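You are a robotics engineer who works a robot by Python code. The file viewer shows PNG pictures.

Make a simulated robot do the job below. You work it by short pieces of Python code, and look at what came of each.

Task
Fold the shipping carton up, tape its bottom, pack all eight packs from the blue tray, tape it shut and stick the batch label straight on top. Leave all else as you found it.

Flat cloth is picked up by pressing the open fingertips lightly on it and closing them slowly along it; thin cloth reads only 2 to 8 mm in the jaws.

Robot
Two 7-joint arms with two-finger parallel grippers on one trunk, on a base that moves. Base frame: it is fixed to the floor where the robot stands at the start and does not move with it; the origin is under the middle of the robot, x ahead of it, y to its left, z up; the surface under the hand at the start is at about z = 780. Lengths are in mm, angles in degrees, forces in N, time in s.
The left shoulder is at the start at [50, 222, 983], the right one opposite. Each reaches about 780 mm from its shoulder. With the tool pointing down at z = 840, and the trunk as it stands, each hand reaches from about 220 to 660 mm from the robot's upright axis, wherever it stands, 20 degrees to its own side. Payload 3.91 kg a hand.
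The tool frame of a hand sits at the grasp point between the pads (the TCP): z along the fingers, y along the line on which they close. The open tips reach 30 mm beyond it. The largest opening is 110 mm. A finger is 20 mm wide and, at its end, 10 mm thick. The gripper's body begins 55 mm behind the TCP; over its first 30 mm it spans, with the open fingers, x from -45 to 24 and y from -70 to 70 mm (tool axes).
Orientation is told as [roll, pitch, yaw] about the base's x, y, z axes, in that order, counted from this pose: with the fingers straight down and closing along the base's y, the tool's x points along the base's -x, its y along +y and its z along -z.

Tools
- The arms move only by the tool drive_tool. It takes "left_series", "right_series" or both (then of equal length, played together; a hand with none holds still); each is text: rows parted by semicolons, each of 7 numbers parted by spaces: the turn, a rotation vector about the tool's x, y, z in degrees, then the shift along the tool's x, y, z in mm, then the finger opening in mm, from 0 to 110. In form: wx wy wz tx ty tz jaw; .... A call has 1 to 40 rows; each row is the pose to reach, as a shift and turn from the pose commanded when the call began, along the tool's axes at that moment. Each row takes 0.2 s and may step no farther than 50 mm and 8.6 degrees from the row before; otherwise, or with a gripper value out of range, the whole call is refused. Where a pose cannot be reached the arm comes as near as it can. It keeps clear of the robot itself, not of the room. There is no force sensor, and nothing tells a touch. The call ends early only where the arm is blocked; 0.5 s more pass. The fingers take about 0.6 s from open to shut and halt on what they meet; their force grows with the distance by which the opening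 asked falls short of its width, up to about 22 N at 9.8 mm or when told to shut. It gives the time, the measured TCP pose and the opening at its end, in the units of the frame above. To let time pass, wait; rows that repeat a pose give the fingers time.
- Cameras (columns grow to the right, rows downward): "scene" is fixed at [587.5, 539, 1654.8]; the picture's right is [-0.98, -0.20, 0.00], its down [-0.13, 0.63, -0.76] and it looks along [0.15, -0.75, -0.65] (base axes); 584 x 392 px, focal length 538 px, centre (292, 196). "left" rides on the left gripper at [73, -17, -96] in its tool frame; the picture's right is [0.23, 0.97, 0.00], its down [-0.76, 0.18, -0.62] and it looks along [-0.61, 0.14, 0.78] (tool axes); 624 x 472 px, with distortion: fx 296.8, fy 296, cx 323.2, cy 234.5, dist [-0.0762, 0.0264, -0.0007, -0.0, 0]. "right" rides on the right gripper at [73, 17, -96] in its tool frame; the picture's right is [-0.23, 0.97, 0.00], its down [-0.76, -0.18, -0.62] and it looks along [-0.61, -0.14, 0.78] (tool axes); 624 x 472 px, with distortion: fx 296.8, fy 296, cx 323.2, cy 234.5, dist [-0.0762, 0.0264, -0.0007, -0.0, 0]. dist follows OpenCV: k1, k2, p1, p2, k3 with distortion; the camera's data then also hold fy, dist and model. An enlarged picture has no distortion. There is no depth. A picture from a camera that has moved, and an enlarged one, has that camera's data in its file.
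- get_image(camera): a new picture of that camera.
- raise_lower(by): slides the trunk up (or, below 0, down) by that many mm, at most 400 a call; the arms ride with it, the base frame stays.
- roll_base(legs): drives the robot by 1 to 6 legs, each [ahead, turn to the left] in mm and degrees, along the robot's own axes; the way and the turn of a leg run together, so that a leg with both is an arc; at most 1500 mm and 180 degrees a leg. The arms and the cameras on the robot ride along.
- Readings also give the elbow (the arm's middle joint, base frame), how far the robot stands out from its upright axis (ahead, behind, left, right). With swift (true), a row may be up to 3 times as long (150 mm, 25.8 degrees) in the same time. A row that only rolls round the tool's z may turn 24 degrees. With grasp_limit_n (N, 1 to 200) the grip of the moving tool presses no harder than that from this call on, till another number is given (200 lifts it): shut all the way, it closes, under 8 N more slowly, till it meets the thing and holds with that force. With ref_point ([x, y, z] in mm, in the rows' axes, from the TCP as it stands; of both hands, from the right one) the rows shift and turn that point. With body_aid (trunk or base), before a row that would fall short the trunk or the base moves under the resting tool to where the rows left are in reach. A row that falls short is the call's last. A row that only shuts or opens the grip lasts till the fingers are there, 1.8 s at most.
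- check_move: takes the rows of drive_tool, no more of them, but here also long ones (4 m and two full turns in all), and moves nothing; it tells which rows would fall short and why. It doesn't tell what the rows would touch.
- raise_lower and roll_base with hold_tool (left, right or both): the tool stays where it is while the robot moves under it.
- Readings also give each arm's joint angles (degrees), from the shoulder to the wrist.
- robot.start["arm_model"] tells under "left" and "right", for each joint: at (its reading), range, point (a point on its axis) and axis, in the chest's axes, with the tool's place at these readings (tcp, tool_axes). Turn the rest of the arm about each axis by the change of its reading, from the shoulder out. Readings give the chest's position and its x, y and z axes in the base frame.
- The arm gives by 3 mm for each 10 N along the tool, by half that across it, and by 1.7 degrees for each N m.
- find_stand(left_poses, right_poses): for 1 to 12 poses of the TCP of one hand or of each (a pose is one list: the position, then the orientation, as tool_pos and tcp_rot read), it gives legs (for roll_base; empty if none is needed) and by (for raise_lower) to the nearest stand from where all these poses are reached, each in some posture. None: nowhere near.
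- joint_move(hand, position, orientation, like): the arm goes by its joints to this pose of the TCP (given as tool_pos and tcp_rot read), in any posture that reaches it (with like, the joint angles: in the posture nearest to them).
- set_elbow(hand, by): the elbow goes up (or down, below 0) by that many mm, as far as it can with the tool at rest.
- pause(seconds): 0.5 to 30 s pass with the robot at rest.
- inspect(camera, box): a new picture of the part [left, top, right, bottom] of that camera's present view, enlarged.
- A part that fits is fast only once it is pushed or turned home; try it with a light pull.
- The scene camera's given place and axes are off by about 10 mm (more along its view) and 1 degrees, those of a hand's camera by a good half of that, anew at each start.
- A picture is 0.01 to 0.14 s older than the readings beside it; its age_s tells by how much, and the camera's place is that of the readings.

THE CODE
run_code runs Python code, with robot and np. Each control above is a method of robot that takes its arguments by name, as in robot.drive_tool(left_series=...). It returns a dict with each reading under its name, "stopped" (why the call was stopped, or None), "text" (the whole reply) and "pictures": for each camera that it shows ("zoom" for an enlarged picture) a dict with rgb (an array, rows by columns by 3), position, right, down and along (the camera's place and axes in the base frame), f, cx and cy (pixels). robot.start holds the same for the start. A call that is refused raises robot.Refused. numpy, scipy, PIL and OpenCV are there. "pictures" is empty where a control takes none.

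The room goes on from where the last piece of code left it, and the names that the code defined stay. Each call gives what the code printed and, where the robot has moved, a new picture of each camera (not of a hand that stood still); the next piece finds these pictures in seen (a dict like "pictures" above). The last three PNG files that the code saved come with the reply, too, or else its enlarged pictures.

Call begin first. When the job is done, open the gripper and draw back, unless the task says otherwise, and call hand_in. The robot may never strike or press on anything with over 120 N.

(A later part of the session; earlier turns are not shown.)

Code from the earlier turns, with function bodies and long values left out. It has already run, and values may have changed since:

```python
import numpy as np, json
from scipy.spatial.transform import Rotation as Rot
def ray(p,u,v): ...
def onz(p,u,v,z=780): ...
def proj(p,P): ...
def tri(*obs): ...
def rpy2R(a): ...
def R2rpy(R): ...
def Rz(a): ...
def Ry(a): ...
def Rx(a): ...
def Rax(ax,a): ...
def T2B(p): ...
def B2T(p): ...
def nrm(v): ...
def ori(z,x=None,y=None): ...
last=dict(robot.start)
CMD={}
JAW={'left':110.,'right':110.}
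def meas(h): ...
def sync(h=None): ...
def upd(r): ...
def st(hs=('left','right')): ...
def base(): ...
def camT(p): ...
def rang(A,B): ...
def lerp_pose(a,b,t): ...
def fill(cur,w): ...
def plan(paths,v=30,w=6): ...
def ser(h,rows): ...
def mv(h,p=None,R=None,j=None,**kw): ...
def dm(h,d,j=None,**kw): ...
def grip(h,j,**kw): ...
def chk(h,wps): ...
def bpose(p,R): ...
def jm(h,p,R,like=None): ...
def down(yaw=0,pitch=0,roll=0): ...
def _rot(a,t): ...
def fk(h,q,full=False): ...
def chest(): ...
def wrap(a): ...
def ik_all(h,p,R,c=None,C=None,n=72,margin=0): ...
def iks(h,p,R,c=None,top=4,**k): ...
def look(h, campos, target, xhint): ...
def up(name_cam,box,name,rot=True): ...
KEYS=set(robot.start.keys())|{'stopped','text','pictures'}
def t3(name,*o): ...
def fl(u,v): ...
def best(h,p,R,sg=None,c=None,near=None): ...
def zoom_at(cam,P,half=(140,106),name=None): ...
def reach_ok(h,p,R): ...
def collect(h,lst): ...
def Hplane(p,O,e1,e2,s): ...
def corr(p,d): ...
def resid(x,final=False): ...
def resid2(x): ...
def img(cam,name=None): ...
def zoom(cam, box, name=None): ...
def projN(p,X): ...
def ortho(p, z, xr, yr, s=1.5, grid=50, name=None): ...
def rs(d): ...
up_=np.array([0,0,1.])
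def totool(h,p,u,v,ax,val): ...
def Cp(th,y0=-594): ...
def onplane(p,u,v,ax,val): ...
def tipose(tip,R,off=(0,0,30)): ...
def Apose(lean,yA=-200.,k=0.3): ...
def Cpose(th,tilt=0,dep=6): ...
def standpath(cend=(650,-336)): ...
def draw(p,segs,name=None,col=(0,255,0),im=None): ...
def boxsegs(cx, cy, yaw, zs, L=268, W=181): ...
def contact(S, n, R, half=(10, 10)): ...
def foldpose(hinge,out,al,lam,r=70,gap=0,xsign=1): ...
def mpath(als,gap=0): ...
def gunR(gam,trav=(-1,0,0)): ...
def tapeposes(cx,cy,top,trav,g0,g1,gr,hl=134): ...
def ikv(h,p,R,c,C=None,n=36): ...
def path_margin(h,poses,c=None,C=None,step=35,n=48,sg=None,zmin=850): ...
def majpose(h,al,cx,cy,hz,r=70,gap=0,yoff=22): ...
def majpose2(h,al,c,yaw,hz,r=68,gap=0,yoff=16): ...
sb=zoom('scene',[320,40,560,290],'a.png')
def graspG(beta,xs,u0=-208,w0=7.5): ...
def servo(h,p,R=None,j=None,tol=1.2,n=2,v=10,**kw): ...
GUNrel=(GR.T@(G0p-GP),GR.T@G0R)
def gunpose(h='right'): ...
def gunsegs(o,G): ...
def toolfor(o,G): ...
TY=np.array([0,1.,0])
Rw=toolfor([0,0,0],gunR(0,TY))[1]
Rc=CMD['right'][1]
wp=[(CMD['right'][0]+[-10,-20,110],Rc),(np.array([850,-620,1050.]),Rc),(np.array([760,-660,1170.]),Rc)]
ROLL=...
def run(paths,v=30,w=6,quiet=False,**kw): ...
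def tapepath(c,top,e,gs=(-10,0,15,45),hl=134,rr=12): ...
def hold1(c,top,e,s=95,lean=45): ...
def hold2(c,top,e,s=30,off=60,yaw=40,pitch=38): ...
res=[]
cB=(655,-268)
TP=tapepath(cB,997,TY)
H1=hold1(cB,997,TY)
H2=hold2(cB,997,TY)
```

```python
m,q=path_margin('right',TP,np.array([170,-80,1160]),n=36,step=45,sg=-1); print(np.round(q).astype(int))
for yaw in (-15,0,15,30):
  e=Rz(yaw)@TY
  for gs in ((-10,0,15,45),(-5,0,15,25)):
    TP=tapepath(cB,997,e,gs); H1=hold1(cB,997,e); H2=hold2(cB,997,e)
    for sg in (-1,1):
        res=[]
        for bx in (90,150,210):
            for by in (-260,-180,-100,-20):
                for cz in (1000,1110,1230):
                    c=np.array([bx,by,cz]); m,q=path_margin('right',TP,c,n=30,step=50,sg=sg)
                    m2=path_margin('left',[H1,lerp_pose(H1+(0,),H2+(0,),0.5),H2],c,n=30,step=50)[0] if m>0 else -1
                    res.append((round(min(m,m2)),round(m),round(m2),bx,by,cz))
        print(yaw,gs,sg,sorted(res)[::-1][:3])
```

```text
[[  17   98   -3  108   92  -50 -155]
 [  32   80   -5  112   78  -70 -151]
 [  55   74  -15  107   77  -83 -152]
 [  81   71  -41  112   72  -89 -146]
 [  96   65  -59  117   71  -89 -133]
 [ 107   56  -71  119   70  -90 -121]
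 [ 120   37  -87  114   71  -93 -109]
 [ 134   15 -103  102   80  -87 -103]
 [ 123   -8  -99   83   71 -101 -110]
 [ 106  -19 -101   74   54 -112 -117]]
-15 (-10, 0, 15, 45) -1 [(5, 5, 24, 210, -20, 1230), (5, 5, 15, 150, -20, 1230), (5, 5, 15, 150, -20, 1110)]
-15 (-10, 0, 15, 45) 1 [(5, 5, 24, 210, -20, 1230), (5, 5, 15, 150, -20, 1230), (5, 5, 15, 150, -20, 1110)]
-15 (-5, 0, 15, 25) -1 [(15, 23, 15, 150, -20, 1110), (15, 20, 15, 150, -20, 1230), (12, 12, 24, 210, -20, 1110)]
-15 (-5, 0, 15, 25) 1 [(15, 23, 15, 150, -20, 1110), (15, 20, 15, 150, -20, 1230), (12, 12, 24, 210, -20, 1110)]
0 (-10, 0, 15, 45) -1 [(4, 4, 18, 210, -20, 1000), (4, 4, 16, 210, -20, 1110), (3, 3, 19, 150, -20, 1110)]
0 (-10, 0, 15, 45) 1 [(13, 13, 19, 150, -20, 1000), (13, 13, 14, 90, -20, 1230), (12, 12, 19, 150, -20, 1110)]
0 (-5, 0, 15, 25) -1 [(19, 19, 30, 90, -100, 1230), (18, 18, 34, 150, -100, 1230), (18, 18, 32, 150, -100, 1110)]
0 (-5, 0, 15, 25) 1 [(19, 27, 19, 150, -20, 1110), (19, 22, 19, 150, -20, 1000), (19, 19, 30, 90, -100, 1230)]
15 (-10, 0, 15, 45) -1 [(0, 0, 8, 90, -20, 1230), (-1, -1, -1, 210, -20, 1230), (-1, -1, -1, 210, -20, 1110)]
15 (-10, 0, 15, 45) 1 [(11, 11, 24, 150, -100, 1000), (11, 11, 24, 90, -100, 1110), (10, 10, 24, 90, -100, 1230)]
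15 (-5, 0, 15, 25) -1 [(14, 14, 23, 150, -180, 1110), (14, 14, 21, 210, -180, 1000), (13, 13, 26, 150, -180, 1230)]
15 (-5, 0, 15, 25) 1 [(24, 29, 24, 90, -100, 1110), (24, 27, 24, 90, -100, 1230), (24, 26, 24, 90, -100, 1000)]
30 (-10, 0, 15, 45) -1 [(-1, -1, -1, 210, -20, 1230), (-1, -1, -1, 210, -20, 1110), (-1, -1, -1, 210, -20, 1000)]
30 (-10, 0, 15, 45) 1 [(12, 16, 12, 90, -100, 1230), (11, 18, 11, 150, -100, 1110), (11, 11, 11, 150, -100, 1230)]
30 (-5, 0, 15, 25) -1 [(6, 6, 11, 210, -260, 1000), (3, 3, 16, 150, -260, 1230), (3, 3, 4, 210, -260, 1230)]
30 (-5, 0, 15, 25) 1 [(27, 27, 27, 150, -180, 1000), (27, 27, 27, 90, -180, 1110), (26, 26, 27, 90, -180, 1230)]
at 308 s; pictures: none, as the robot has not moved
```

```python
def goto(X,Y,hd=0,back=None,rev=True):
    # sideways shift as turn-drive-turn; rev: drive the middle leg backwards
    c,C=chest(); h0=np.degrees(np.arctan2(C[1,0],C[0,0])); legs=[]; p=c[:2].copy()
    if back is not None:
        d=(back-p[0])/np.cos(np.radians(h0)); legs.append([float(d),0]); p=p+d*C[:2,0]
    v=np.array([X,Y])-p; a=np.degrees(np.arctan2(v[1],v[0])); D=np.linalg.norm(v)
    if rev: a=float(wrap(a+180)); D=-D
    legs+=[[0,float(wrap(a-h0))],[float(D),0],[0,float(wrap(hd-a))]]
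    print(np.round(legs)); r=upd(robot.roll_base(legs=legs)); sync(); base()
    for k in r:
        if k not in KEYS and 'joints allow' not in k: print('!!',k,r[k])
upd(robot.raise_lower(by=110)); sync()
goto(150,-70,back=180); st()
```

```text
[[-115.    0.]
 [   0.  -84.]
 [-253.    0.]
 [   0.   83.]]
base T [149.9 -70.3] hd 0.1 chest [ 153.6  -71.7 1216.2] trunk [-459.0, 24.0] out [490.0, 293.0, 581.0, 573.0] t 320.0
left p [ 474.5  275.2 1213.8] err [0. 0. 0.] aerr 0.0 z [0.34, 0.0, -0.94] x [-0.94, 0.01, -0.34] w 0.1 q [96, 86, -54, 127, 102, -108, 42] elb [239, 444, 1230]
right p [ 615.  -416.8 1280.2] err [0. 0. 0.] aerr 0.0 z [0.76, -0.0, -0.65] x [0.65, -0.01, 0.76] w 21.6 q [107, 76, -70, 116, 78, -83, -141] elb [286, -577, 1252]
at 320 s; pictures: scene, right, left
```

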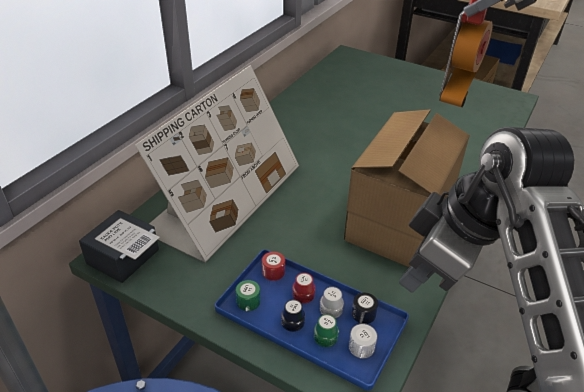

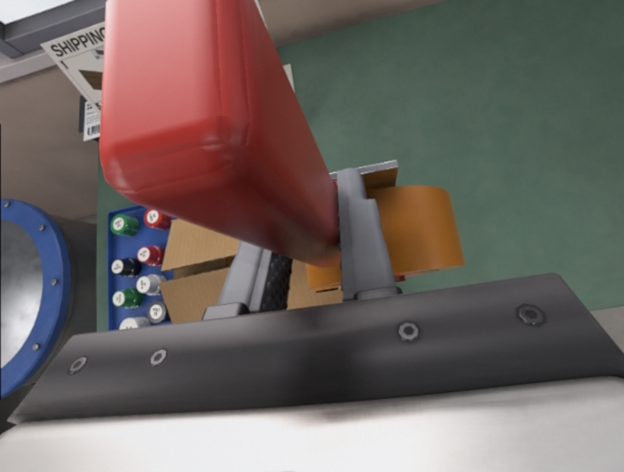

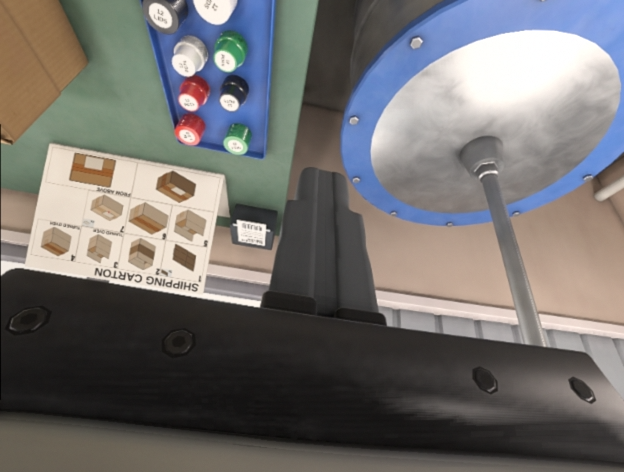

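```python
upd(robot.raise_lower(by=-70,hold_tool='both')); sync(); base()
H1=hold1((648,-262),997,TY)
wp=[([560,120,1200],lerp_pose((np.zeros(3),CMD['left'][1],0),(np.zeros(3),H1[1],0),0.5)[1],90),(H1[0]+[0,110,130],H1[1],90)]
if 'every' in chk('left',wp)['text']: run({'left':wp},v=25)
il=img('left'); sb=zoom('scene',[330,0,530,280],'a.png')
draw(il,gunsegs(*gunpose()),'b.png');
```

```text
base T [150.  -70.3] hd 0.1 chest [ 152.6  -71.6 1147.6] trunk [-389.0, 94.0] out [490.0, 293.0, 572.0, 559.0] t 322.6
every row is in reach
left p [ 647.1  -35.9 1151.6] err [-0.9 -0.2 -3.7] aerr 0.3 z [0.0, -0.71, -0.71] x [0.0, 0.71, -0.71] w 89.7 q [97, 32, -74, 82, 121, -74, -38] elb [463, 294, 1185]
at 326 s; pictures: scene, left, a.png, b.png
```

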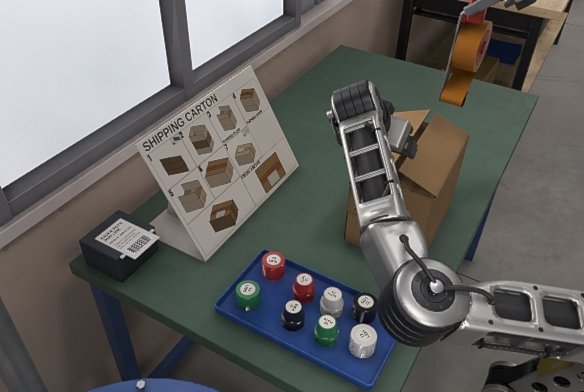

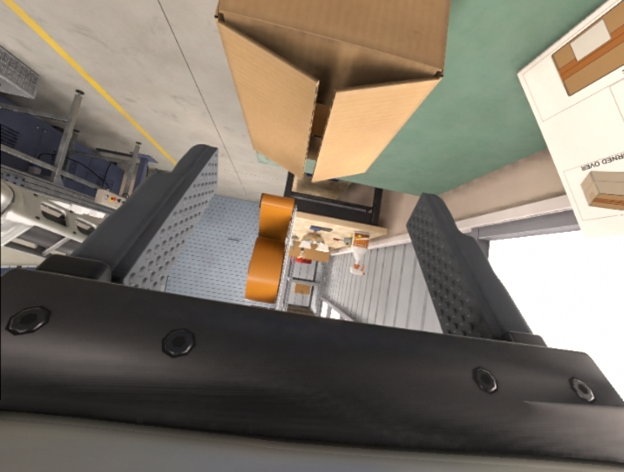

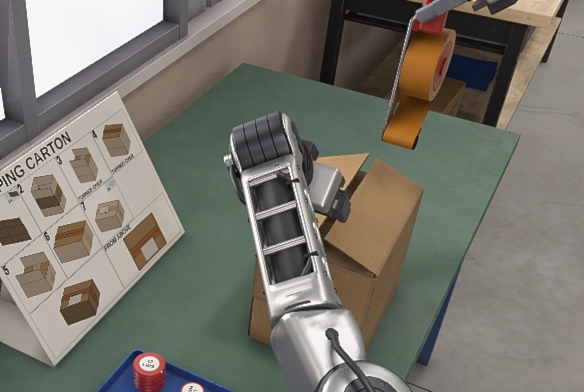

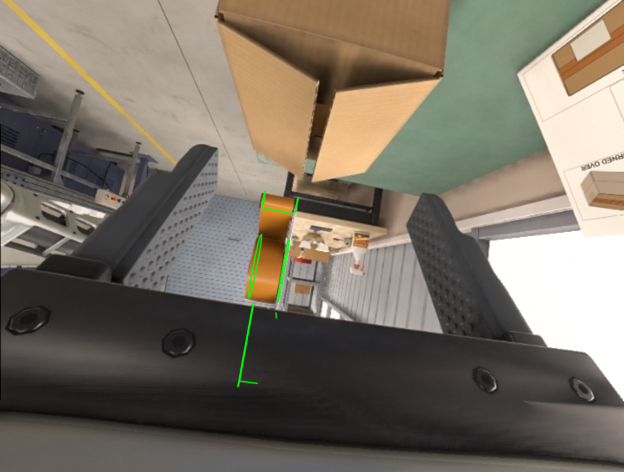

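```python
zl=zoom('left',[200,0,460,200],'a.png'); zg=zoom('left',[225,180,335,265]); draw(zg,gunsegs(*gunpose()),'b.png')
print(onz(il,217,16,992),onz(il,441,74,992))
t3('near R hinge',(il,252,146),(sb,423,191)); t3('near flap R',(il,303,177),(sb,377,159)); t3('far flap R',(il,311,182),(sb,370,153)); t3('near flap L',(il,318,81),(sb,325,245)); t3('near L hinge',(il,220,19),(sb,377,278))
```

```text
[ 555.4 -132.9  992. ] [ 736.4 -130.6  992. ]
near R hinge [ 562.7 -384.4  991.8] [0.1, 0.1]
near flap R [ 649.7 -390.6 1022.1] [1.0, 1.0]
far flap R [ 664.3 -395.3 1026.4] [0.8, 0.8]
near flap L [ 637.9 -141.2 1014.1] [4.7, 4.7]
near L hinge [ 554.1 -142.9  983.5] [1.6, 1.6]
at 326 s; pictures: a.png, b.png
```

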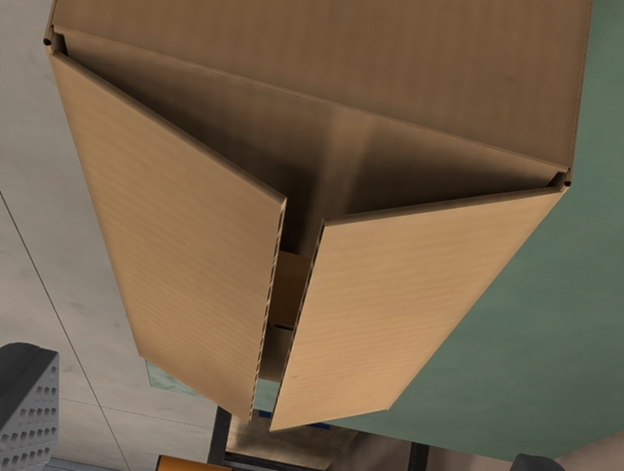

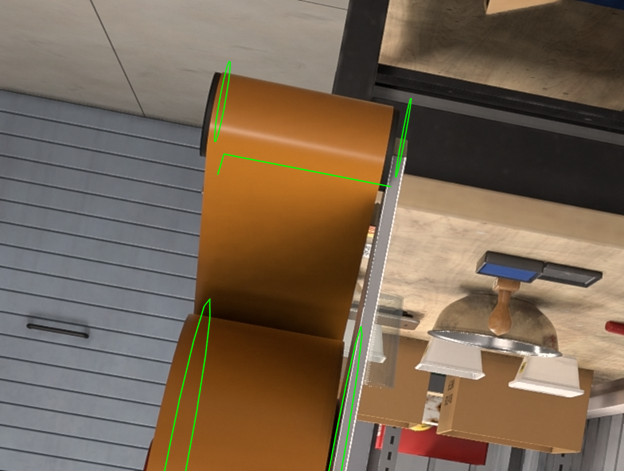

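```python
GUNrel=(GUNrel[0]+GUNrel[1]@np.array([-2.5,0,4.3]),GUNrel[1])
print(onz(zl,286,203,1024),onz(zl,324,225,1024),onz(zl,250,422,1024),onz(zl,272,431,1024),onz(zl,139,355,995),onz(zl,388,409,995),onz(zl,52,50,995),onz(zl,567,187,995))
eB=Rz(2.3)@TY; cB=np.array([651.5,-265.])
H1=hold1(cB,997,eB,s=98)
run({'left':[(H1[0]+[0,0,55],H1[1],44)]},v=20)
run({'left':[(H1[0]+[0,0,30],H1[1],44),(H1[0]+[0,0,15],H1[1],40),(H1[0]+[0,0,4],H1[1],38)]},v=5)
zl=zoom('left',[150,0,500,260],'a.png')
```

```text
[ 639.9 -136.4 1024. ] [ 654.6 -143.1 1024. ] [ 650.4 -392.9 1024. ] [ 668.1 -403.8 1024. ] [ 565.4 -386.3  995. ] [ 748.5 -385.5  995. ] [ 556.7 -132.9  995. ] [ 737.1 -130.4  995. ]
left p [ 645.9 -144.3 1078. ] err [-0.8  1.6 -2.3] aerr 0.2 z [0.03, -0.71, -0.71] x [-0.03, 0.71, -0.71] w 44.2 q [93, 19, -81, 81, 112, -60, -30] elb [492, 229, 1158]
left p [ 646.9 -145.4 1030.1] err [0.2 0.5 0.8] aerr 0.6 z [0.03, -0.71, -0.7] x [-0.03, 0.7, -0.71] w 37.8 q [88, 20, -84, 82, 110, -55, -32] elb [488, 234, 1138]
at 331 s; pictures: scene, left, a.png
```

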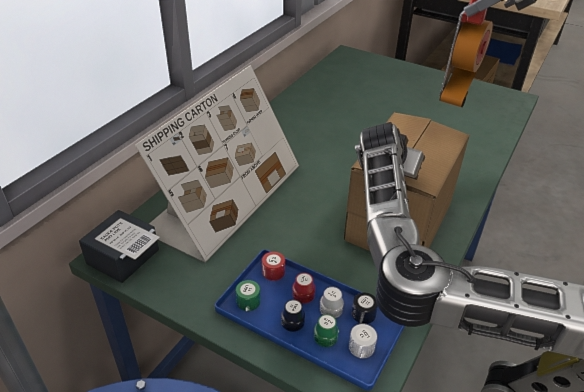

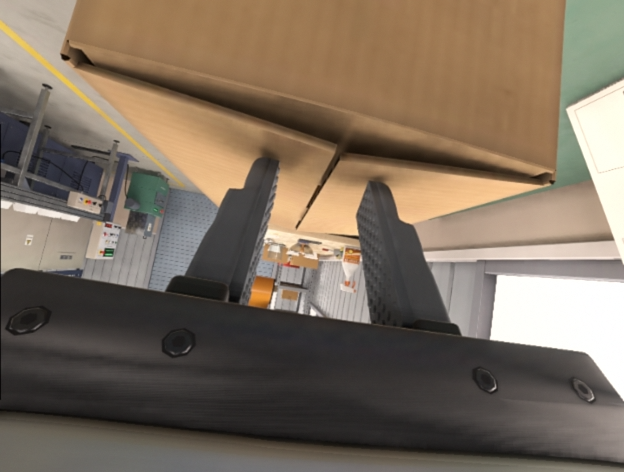

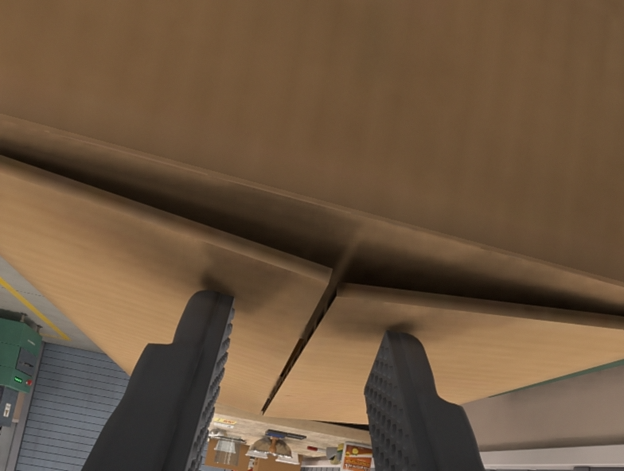

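```python
for d in (-4,-3):
    dm('left',[0,0,d],v=3)
zl=zoom('left',[150,60,500,320],'a.png')
```

```text
left p [ 647.1 -146.4 1026.7] err [ 0.4 -0.5  1.4] aerr 0.6 z [0.03, -0.71, -0.7] x [-0.03, 0.7, -0.71] w 38.1 q [88, 20, -84, 82, 109, -54, -32] elb [486, 234, 1139]
left p [ 646.4 -146.3 1025.2] err [-0.3 -0.4  2.9] aerr 0.6 z [0.03, -0.71, -0.7] x [-0.03, 0.7, -0.71] w 38.1 q [87, 20, -84, 82, 109, -54, -32] elb [491, 231, 1135]
at 332 s; pictures: scene, left, a.png
```

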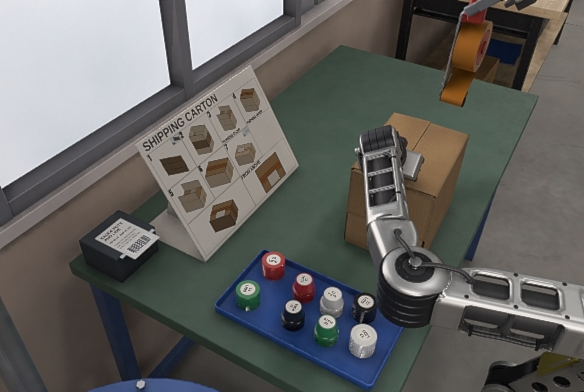

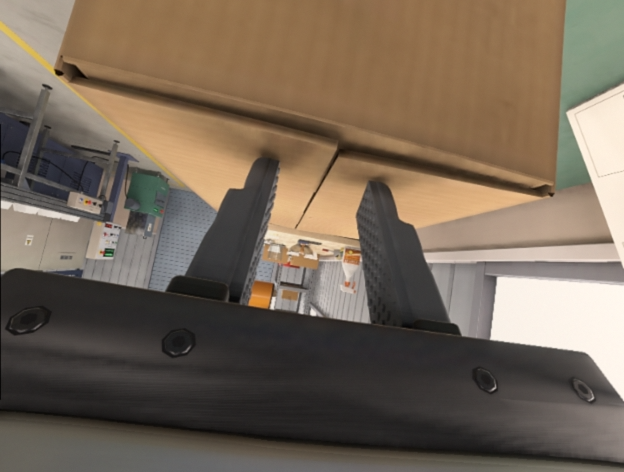

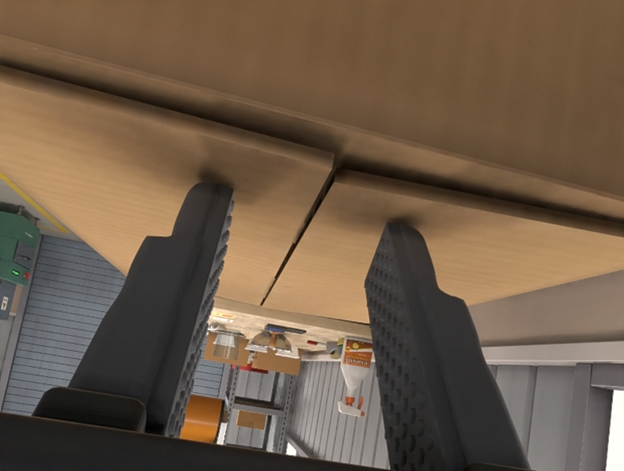

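```python
sb=zoom('scene',[370,90,490,210],'a.png'); ortho(sb,997,(520,800),(-440,-100),s=2.5,grid=20,name='b.png')
print(onz(zl,336,169,997),onz(zl,263,303,997))
t3('seam R end',(zl,263,303),(sb,0,0)) if 0 else None
cB=np.array([651.5,-265.]); top=997
def gp(s,z,g,lat=0):
    return toolfor(np.array([cB[0],cB[1],top])+eB*s+up_*z+np.cross(eB,up_)*lat,gunR(g,eB))
wp=[gp(-200,70,-5),gp(-190,-52,-10)]
chk('right',wp+[gp(-146,-52,-10),gp(-146,0,-10),gp(-134,12,0),gp(0,12,0),gp(134,12,15),gp(190,-20,25),gp(170,-70,30)])
run({'right':wp},v=20)
```

```text
[ 646.4 -128.5  997. ] [ 656.7 -354.3  997. ]
right hand would fall short: row 8, 9 (row 8: the arm would meet the other arm; short by 51.0 mm and 5.0 degrees; the last pose is in reach with the trunk moved by -150.0 mm; with body_aid the robot looks for a place from which the rows are in reach)
right p [ 656.8 -522.5 1143.5] err [-1.2  0.1  1.5] aerr 0.3 z [0.76, 0.14, -0.64] x [0.65, -0.1, 0.75] w 21.6 q [92, 85, -69, 97, 91, -62, -165] elb [248, -586, 1157]
at 335 s; pictures: scene, right, a.png, b.png
```

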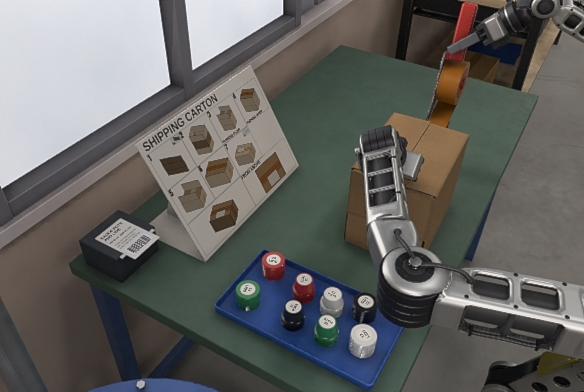

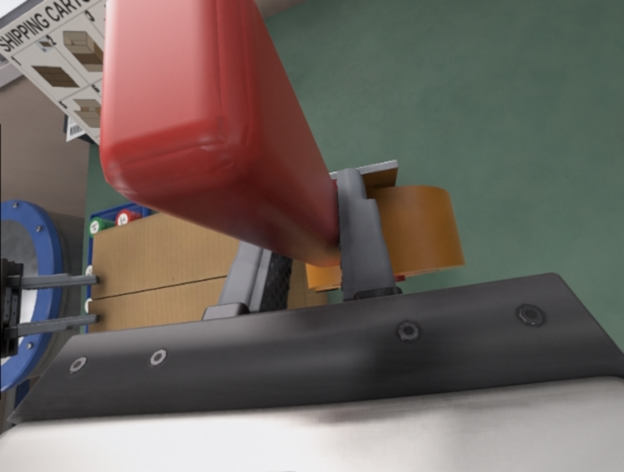

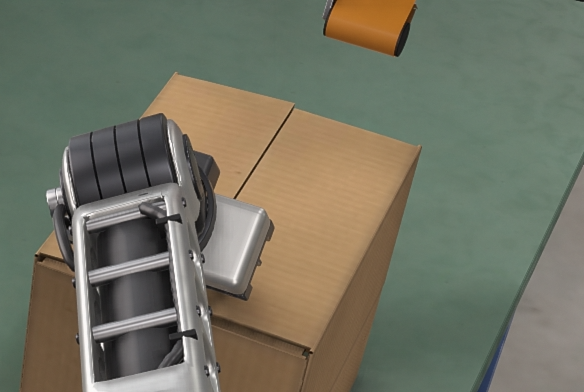

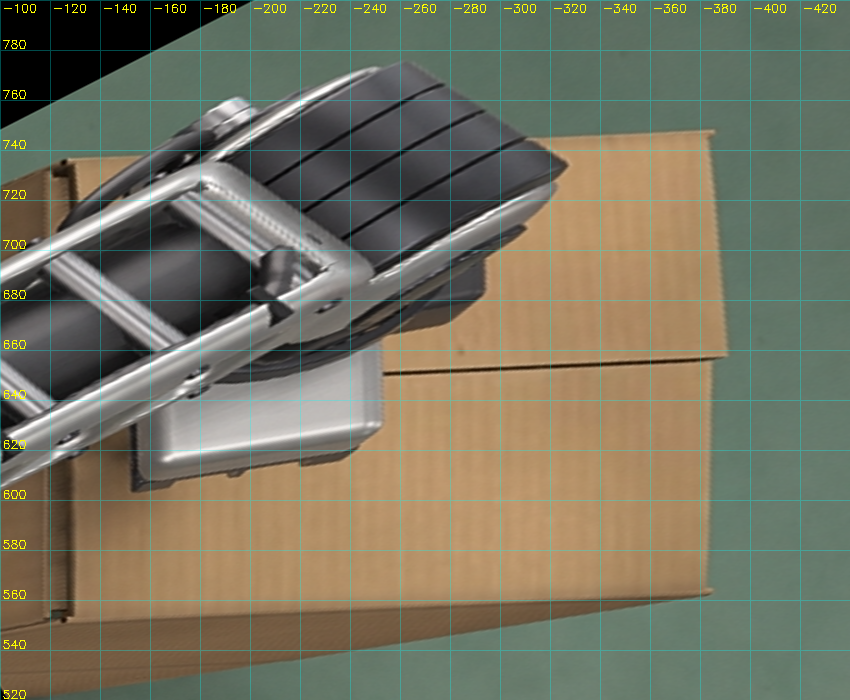

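```python
cB=np.array([650.8,-257.5]); eB=Rz(2.5)@TY
def gstate():
    o,G=gunpose(); d=o-np.array([cB[0],cB[1],top]); 
    rv=np.degrees(Rot.from_matrix(meas('right')[1]@CMD['right'][1].T).as_rotvec())
    gam=np.degrees(np.arctan2(-G[:,0]@eB,-G[2,0]))
    print('roller s %.1f z %.1f lat %.1f gam %.1f'%(d@eB,d[2],d@np.cross(eB,up_),gam),'rot',rv,'err',meas('right')[0]-CMD['right'][0],'w',last['right_width'],'q7',last['right_joint angles'][6],'| L err',meas('left')[0]-CMD['left'][0])
for s in (-160,-152,-148,-145,-142,-139):
    run({'right':[gp(s,-52,-7)]},v=5,quiet=True); print(s,end=' '); gstate()
zoom('scene',[390,20,510,210],'a.png');
```

```text
-160 roller s -157.9 z -50.3 lat -2.5 gam -7.1 rot [0.1 0.3 0.2] err [-1.4  1.5  1.5] w 21.6 q7 -154.7 | L err [-0.1 -0.5  2.4]
-152 roller s -153.3 z -51.6 lat -2.2 gam -6.6 rot [-0.4  0.2  0. ] err [-1.2 -0.   0.7] w 21.6 q7 -153.0 | L err [-0.2 -0.5  2.6]
-148 roller s -152.3 z -51.8 lat -3.0 gam -5.8 rot [-1.2  0.2 -0.1] err [-2.1 -0.   1.4] w 21.6 q7 -152.2 | L err [-0.1 -0.5  2.4]
-145 roller s -153.0 z -53.3 lat -2.7 gam -5.5 rot [-1.5  0.2 -0.2] err [-1.7 -2.8  0.1] w 21.9 q7 -151.6 | L err [-0.1 -0.3  2.4]
-142 roller s -150.4 z -52.9 lat -1.6 gam -5.3 rot [-1.7  0.2 -0.3] err [-0.9 -2.5  0.7] w 22.4 q7 -151.0 | L err [-0.1 -0.   2.4]
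-139 roller s -148.0 z -53.9 lat -1.6 gam -5.2 rot [-1.8 -0.  -0.3] err [-1.6 -2.8 -0.3] w 22.5 q7 -150.4 | L err [-0.1  0.1  2.4]
at 341 s; pictures: scene, right, a.png
```

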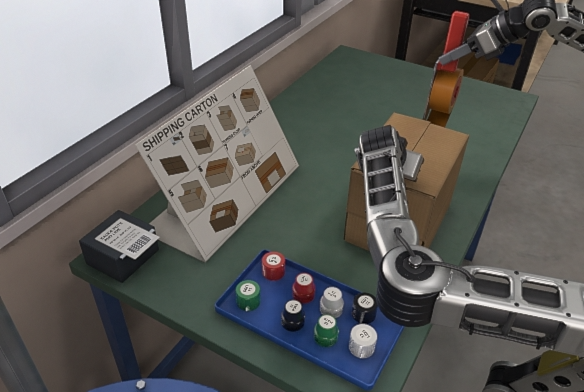

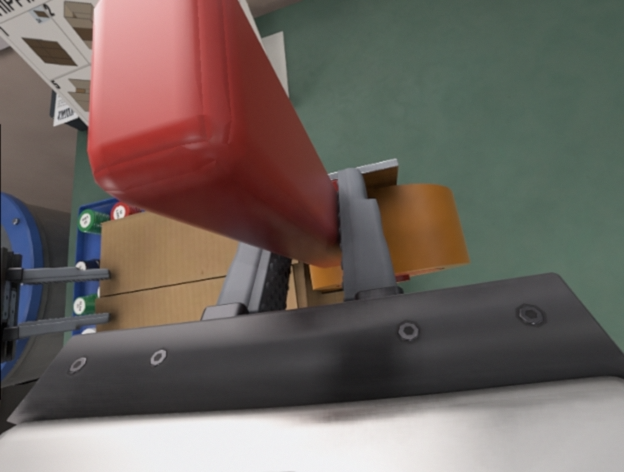

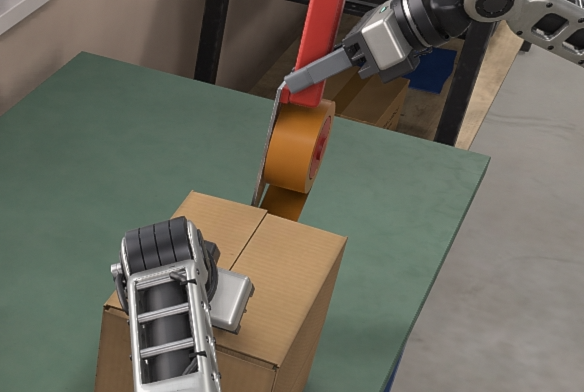

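```python
for z in (-52,-42,-30,-18,-8):
    run({'right':[gp(-145,z,-7)]},v=4,quiet=True); print(z,end=' '); gstate()
zoom('scene',[400,70,480,150],'a.png'); zoom('right',[240,220,400,330],'b.png');
```

```text
-52 roller s -147.9 z -52.3 lat -3.8 gam -6.2 rot [-0.8  0.4  0. ] err [-2.3 -0.1  0.5] w 22.5 q7 -151.7 | L err [-0.1  0.1  2.4]
-42 roller s -148.2 z -41.8 lat -2.1 gam -6.1 rot [-0.9  0.2 -0.1] err [-1.4 -0.3  1. ] w 22.5 q7 -151.8 | L err [-0.1  0.1  2.4]
-30 roller s -149.9 z -29.0 lat -3.4 gam -6.1 rot [-0.9  0.3 -0.1] err [-2.3 -1.9  1.8] w 22.5 q7 -152.3 | L err [-0.1  0.1  2.4]
-18 roller s -148.1 z -18.3 lat -3.0 gam -6.3 rot [-0.7  0.2 -0. ] err [-2.2 -0.7  0.4] w 22.5 q7 -152.8 | L err [-0.   0.2  2.4]
-8 roller s -148.5 z -8.6 lat -1.2 gam -6.1 rot [-0.9  0.1 -0.1] err [-0.8 -0.6  0.2] w 22.4 q7 -153.1 | L err [-0.   0.2  2.4]
at 345 s; pictures: scene, right, a.png, b.png
```

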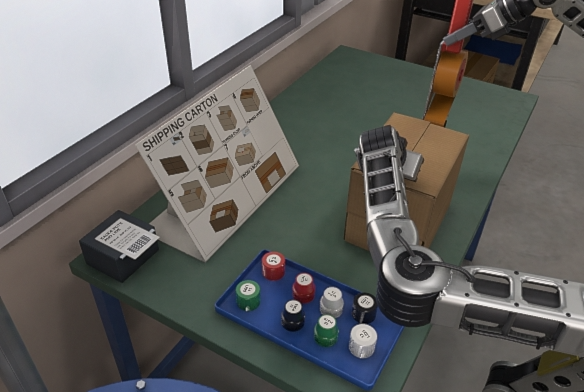

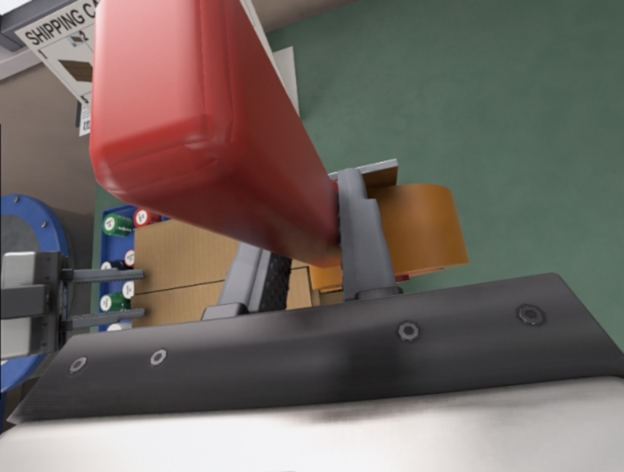

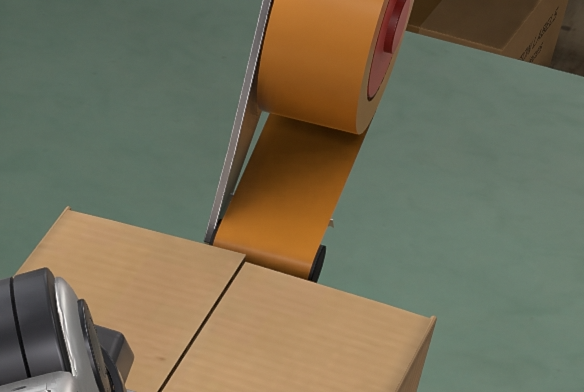

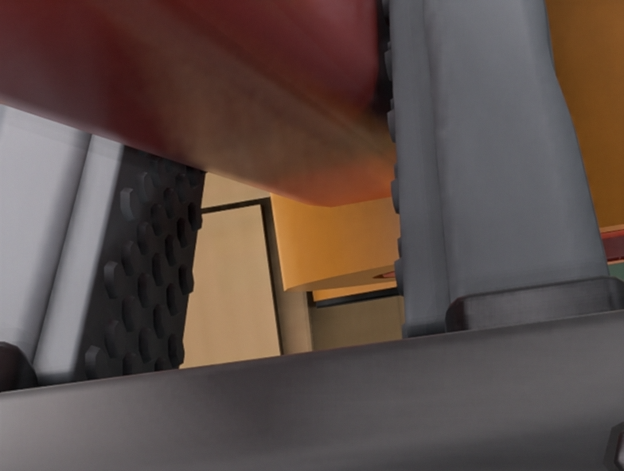

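```python
for s,z,g in [(-145,-2,-7),(-143,5,-7),(-138,10,-7),(-130,12,-6),(-120,11,-5),(-108,10.5,-4),(-95,10.5,-3)]:
    run({'right':[gp(s,z,g)]},v=4,quiet=True); print(s,z,end=' '); gstate()
zoom('scene',[400,70,480,150],'a.png'); zoom('right',[240,220,480,330],'b.png'); zoom('left',[230,190,390,310],'c.png');
```

```text
-145 -2 roller s -148.3 z -0.6 lat -1.2 gam -6.4 rot [-0.6 -0.  -0.2] err [-1.4 -1.1  2. ] w 21.8 q7 -153.4 | L err [-0.   0.2  2.4]
-143 5 roller s -145.8 z 6.2 lat -1.8 gam -6.4 rot [-0.6  0.2 -0.1] err [-1.2 -0.8  1.7] w 21.8 q7 -153.2 | L err [-0.3  1.3  1.9]
-138 10 roller s -136.3 z 11.4 lat -2.7 gam -7.1 rot [0.1 0.2 0.1] err [-1.9  1.4  1.3] w 21.9 q7 -152.1 | L err [-0.3  1.3  1.7]
-130 12 roller s -129.7 z 13.8 lat -1.3 gam -5.9 rot [-0.1  0.  -0. ] err [-1.1  0.5  1.9] w 21.9 q7 -150.3 | L err [-0.3  1.3  1.7]
-120 11 roller s -120.5 z 11.4 lat -2.3 gam -5.0 rot [0.  0.3 0. ] err [-1.4 -0.7  0.4] w 21.9 q7 -148.0 | L err [-0.3  1.3  1.7]
-108 10.5 roller s -107.5 z 11.5 lat -2.0 gam -4.1 rot [ 0.   0.2 -0. ] err [-1.2  0.3  0.9] w 21.9 q7 -145.4 | L err [-0.3  1.3  1.7]
-95 10.5 roller s -95.9 z 11.3 lat -2.7 gam -2.8 rot [-0.3  0.3 -0.1] err [-1.6 -0.1  1. ] w 21.9 q7 -142.7 | L err [-0.3  1.3  1.7]
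at 352 s; pictures: scene, right, a.png, b.png, c.png
```

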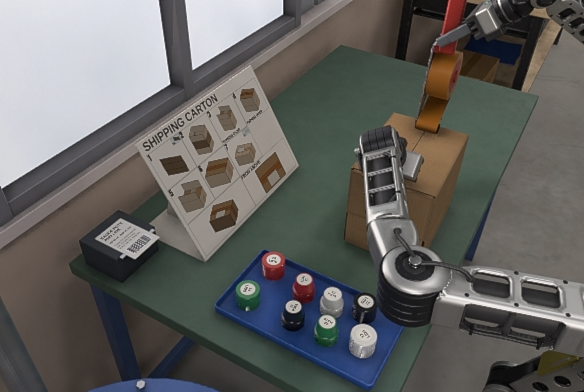

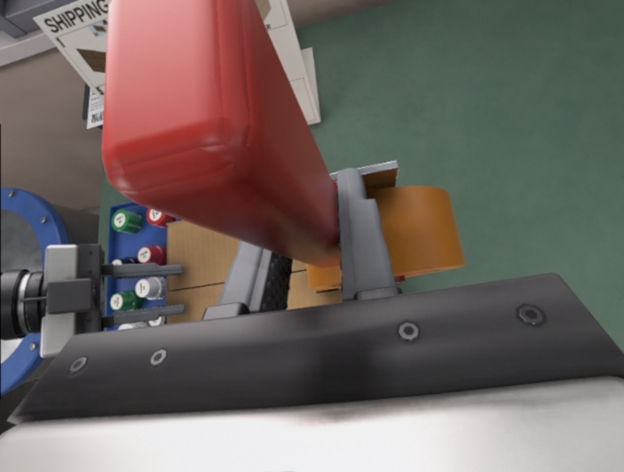

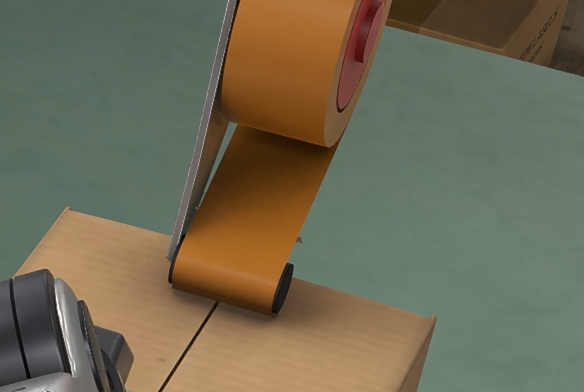

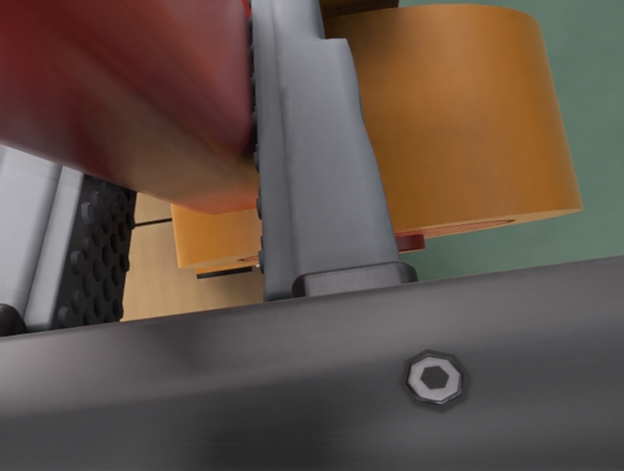

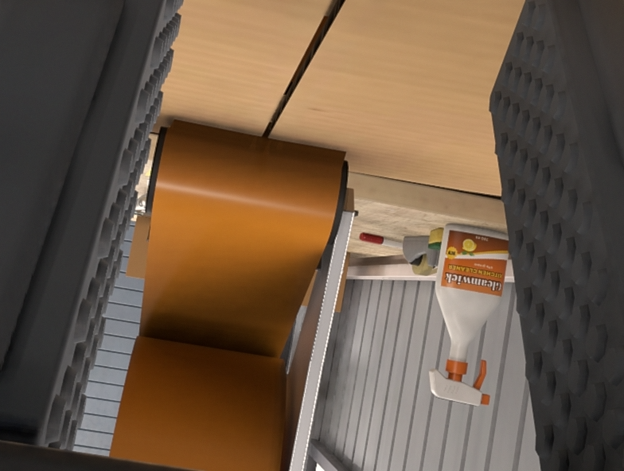

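```python
for s,z,g in [(-95,8,-3),(-80,8,-2),(-65,8,-1),(-50,8,0)]:
    run({'right':[gp(s,z,g,1.5)]},v=4,quiet=True); print(s,z,end=' '); gstate()
zoom('scene',[400,80,470,150],'a.png'); zoom('left',[230,190,390,310],'c.png');
```

```text
-95 8 roller s -94.7 z 9.4 lat 0.1 gam -3.0 rot [0.  0.2 0. ] err [-0.6  0.2  1.4] w 21.9 q7 -142.7 | L err [-0.3  1.3  1.5]
-80 8 roller s -78.5 z 8.5 lat 0.2 gam -2.1 rot [ 0.1  0.1 -0. ] err [-1.1  1.1  0.4] w 21.9 q7 -139.2 | L err [1.  1.4 0. ]
-65 8 roller s -65.2 z 8.6 lat -0.1 gam -0.9 rot [-0.1  0.4 -0. ] err [-0.2 -0.1  0.7] w 21.9 q7 -136.6 | L err [1.1 1.3 0.1]
-50 8 roller s -51.3 z 10.0 lat 0.8 gam 0.3 rot [-0.3  0.3 -0.3] err [ 0.3 -0.2  2.2] w 21.9 q7 -134.1 | L err [1.  1.2 0.5]
at 357 s; pictures: scene, right, a.png, c.png
```

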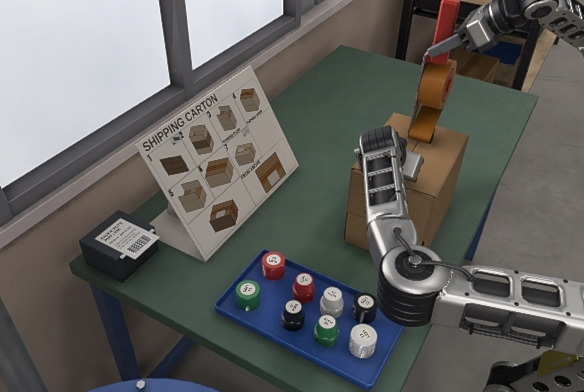

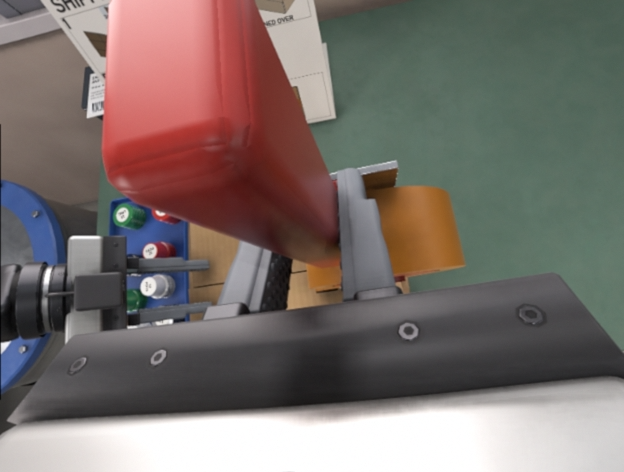

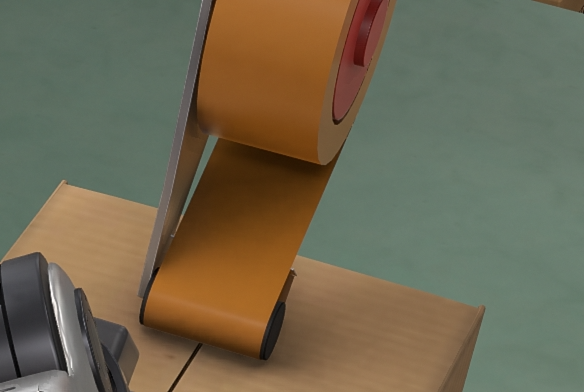

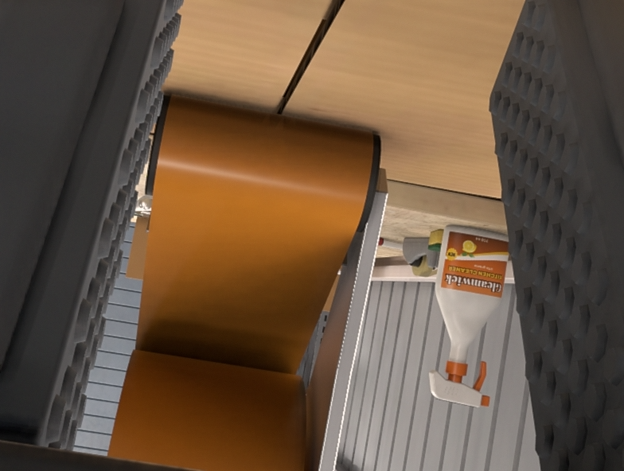

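```python
for s,z,g in [(-50,8,9),(-50,5,9),(-50,3,9)]:
    run({'right':[gp(s,z,g,1.5)]},v=4,w=3,quiet=True); print(s,z,end=' '); gstate()
upd(robot.pause(seconds=1))
for s,z,g in [(-44,3,9),(-38,3,9),(-30,3,9)]:
    run({'right':[gp(s,z,g,1.5)]},v=3,w=3,quiet=True); print(s,z,end=' '); gstate()
zoom('scene',[390,90,460,160],'a.png'); zoom('left',[230,190,390,310],'c.png');
```

```text
-50 8 roller s -50.3 z 8.0 lat 0.6 gam 9.1 rot [-0.1  0.  -0. ] err [-0.8 -0.   0. ] w 21.9 q7 -132.5 | L err [1.  1.2 0. ]
-50 5 roller s -51.0 z 8.5 lat 1.2 gam 9.0 rot [ 0.1 -0.3 -0.1] err [-1.5 -1.2  3.5] w 21.9 q7 -132.3 | L err [ 0.9  1.1 -0.3]
-50 3 roller s -49.1 z 7.6 lat 0.1 gam 9.1 rot [-0.1 -0.5 -0.2] err [-3.2  1.3  4.5] w 21.9 q7 -132.1 | L err [ 0.6  1.1 -0.3]
-44 3 roller s -46.1 z 8.4 lat 0.0 gam 9.4 rot [-0.4 -0.3  0. ] err [-2.3 -0.6  5.4] w 21.9 q7 -131.5 | L err [-1.  -0.4 -0.7]
-38 3 roller s -41.0 z 7.6 lat 0.6 gam 9.4 rot [-0.4 -0.2 -0. ] err [-1.7 -1.7  4.6] w 21.9 q7 -130.8 | L err [-1.1 -0.6 -0.7]
-30 3 roller s -31.9 z 8.6 lat -1.1 gam 9.4 rot [-0.4 -0.2 -0. ] err [-3.4 -0.6  5.6] w 21.9 q7 -129.3 | L err [-1.1 -0.6 -0.7]
at 364 s; pictures: scene, right, a.png, c.png
```

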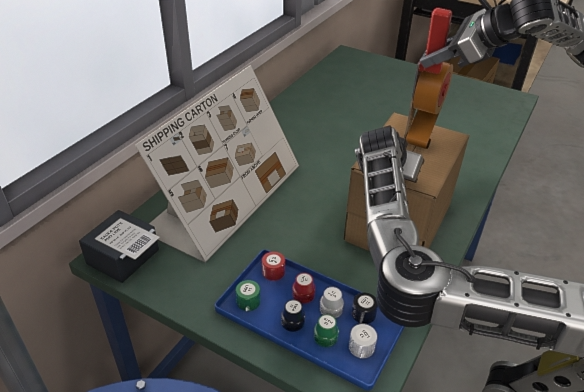

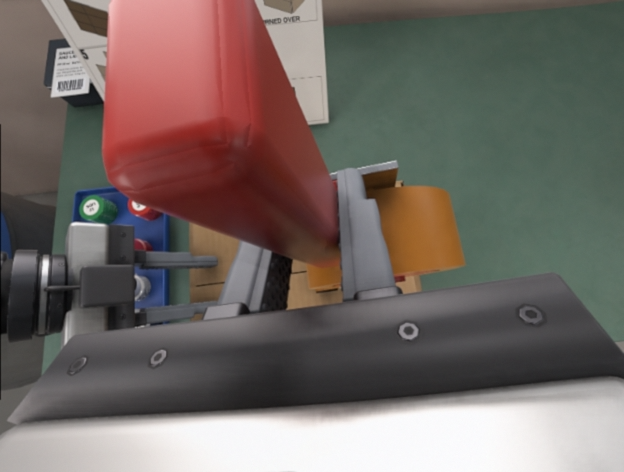

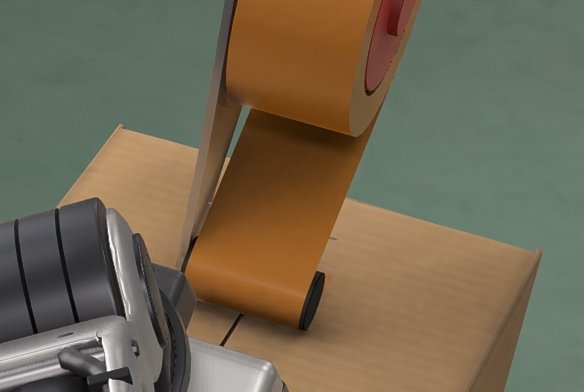

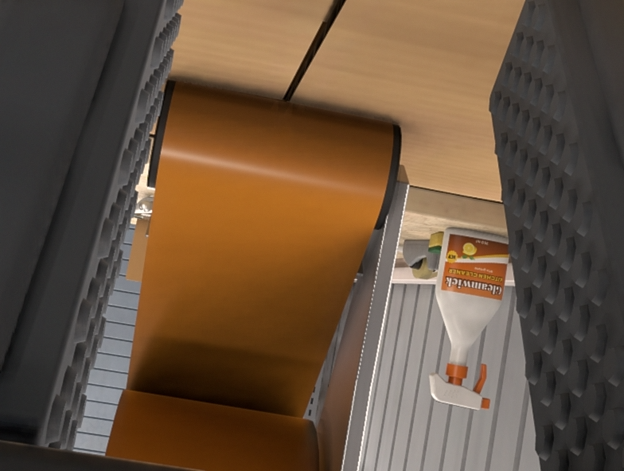

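```python
zoom('scene',[408,115,452,155],'b.png')
for s,z,g in [(-30,12,9),(-28,22,9),(-25,35,9)]:
    run({'right':[gp(s,z,g,1.5)]},v=4,w=3,quiet=True); print(s,z,end=' '); gstate()
zoom('scene',[390,90,460,160],'a.png'); zoom('left',[230,190,390,310],'c.png');
```

```text
-30 12 roller s -30.3 z 12.3 lat 0.2 gam 9.0 rot [-0.   0.  -0.1] err [-1.2 -0.2  0.3] w 21.9 q7 -129.8 | L err [-0.7 -0.6 -0.6]
-28 22 roller s -26.4 z 23.3 lat 0.8 gam 8.9 rot [0.1 0.2 0.1] err [-0.1  1.3  1.3] w 21.9 q7 -130.2 | L err [-0.7 -0.7 -0.7]
-25 35 roller s -24.7 z 36.4 lat -1.2 gam 8.9 rot [0.1 0.2 0.1] err [-2.1 -0.1  1.4] w 21.9 q7 -131.0 | L err [-0.6 -0.6 -0.7]
at 367 s; pictures: scene, right, b.png, a.png, c.png
```

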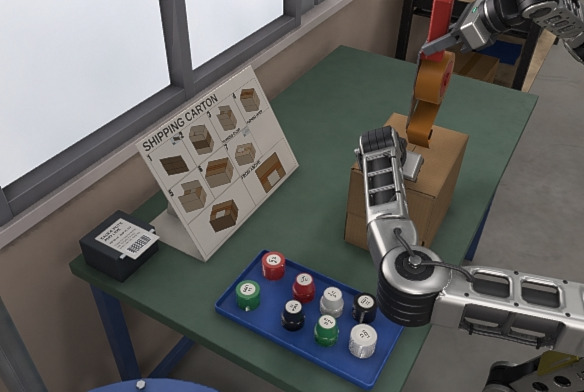

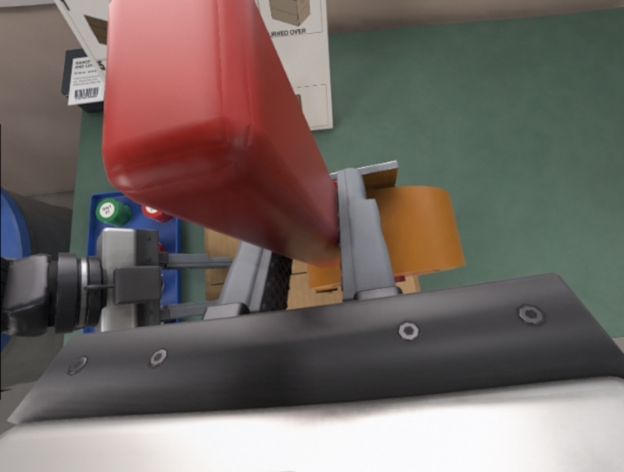

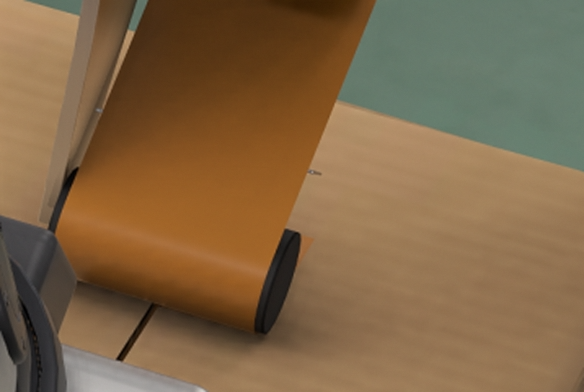

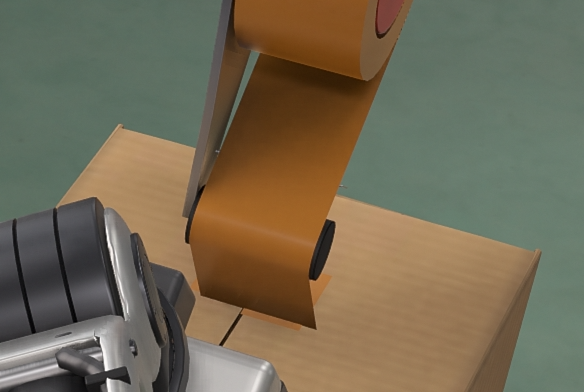

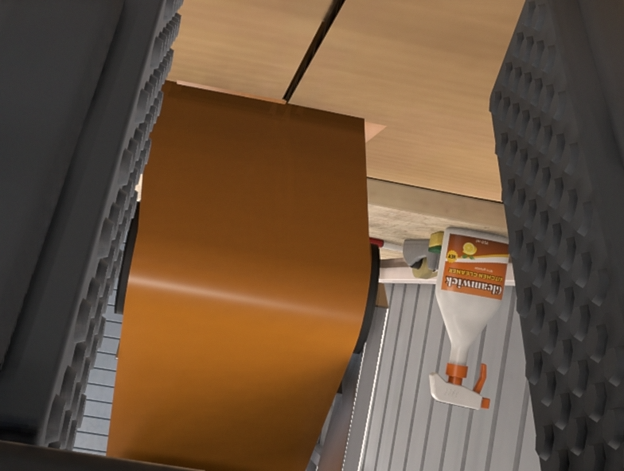

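```python
for s,z,g in [(-14,30,9),(-4,20,9),(2,10,9),(6,6.5,9),(18,6.5,9),(30,6.5,9),(42,4,9),(58,4,9)]:
    run({'right':[gp(s,z,g,2)]},v=4,w=3,quiet=True); print(s,z,end=' '); gstate()
zoom('scene',[385,100,465,180],'a.png'); zoom('right',[240,220,480,330],'b.png');
```

```text
-14 30 roller s -13.4 z 30.6 lat 1.1 gam 8.9 rot [0.1 0.2 0.1] err [-0.4  0.3  0.6] w 21.9 q7 -129.2 | L err [-0.6 -0.6 -0.7]
-4 20 roller s -3.2 z 19.9 lat -0.7 gam 8.9 rot [0.1 0.2 0.2] err [-2.1  0.4 -0.1] w 21.9 q7 -127.0 | L err [-0.6 -0.6 -0.7]
2 10 roller s 3.4 z 10.9 lat -0.2 gam 8.9 rot [0.1 0.2 0.1] err [-1.6  1.   0.9] w 21.9 q7 -125.4 | L err [-0.6 -0.6 -0.7]
6 6.5 roller s 6.4 z 8.5 lat -0.3 gam 9.1 rot [-0.1 -0.1 -0.1] err [-2.5  0.6  2. ] w 21.9 q7 -124.6 | L err [-0.6 -0.6 -0.7]
18 6.5 roller s 18.5 z 7.8 lat 0.5 gam 9.1 rot [-0.1 -0.1  0.1] err [-1.7  0.7  1.3] w 21.9 q7 -123.3 | L err [-0.6 -0.6 -0.7]
30 6.5 roller s 29.6 z 8.3 lat 1.8 gam 9.2 rot [-0.2 -0.1 -0.1] err [-0.5  0.4  1.8] w 21.9 q7 -121.8 | L err [-0.7 -0.6 -0.7]
42 4 roller s 39.3 z 7.1 lat 1.2 gam 9.4 rot [-0.4 -0.1 -0.1] err [-1.2 -1.3  3.1] w 21.9 q7 -120.6 | L err [-1.  -0.5 -0.7]
58 4 roller s 55.9 z 7.3 lat 1.6 gam 9.4 rot [-0.4 -0.4 -0.1] err [-1.6 -0.6  3.2] w 21.9 q7 -118.9 | L err [-1.2 -0.6 -0.7]
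at 376 s; pictures: scene, right, a.png, b.png
```

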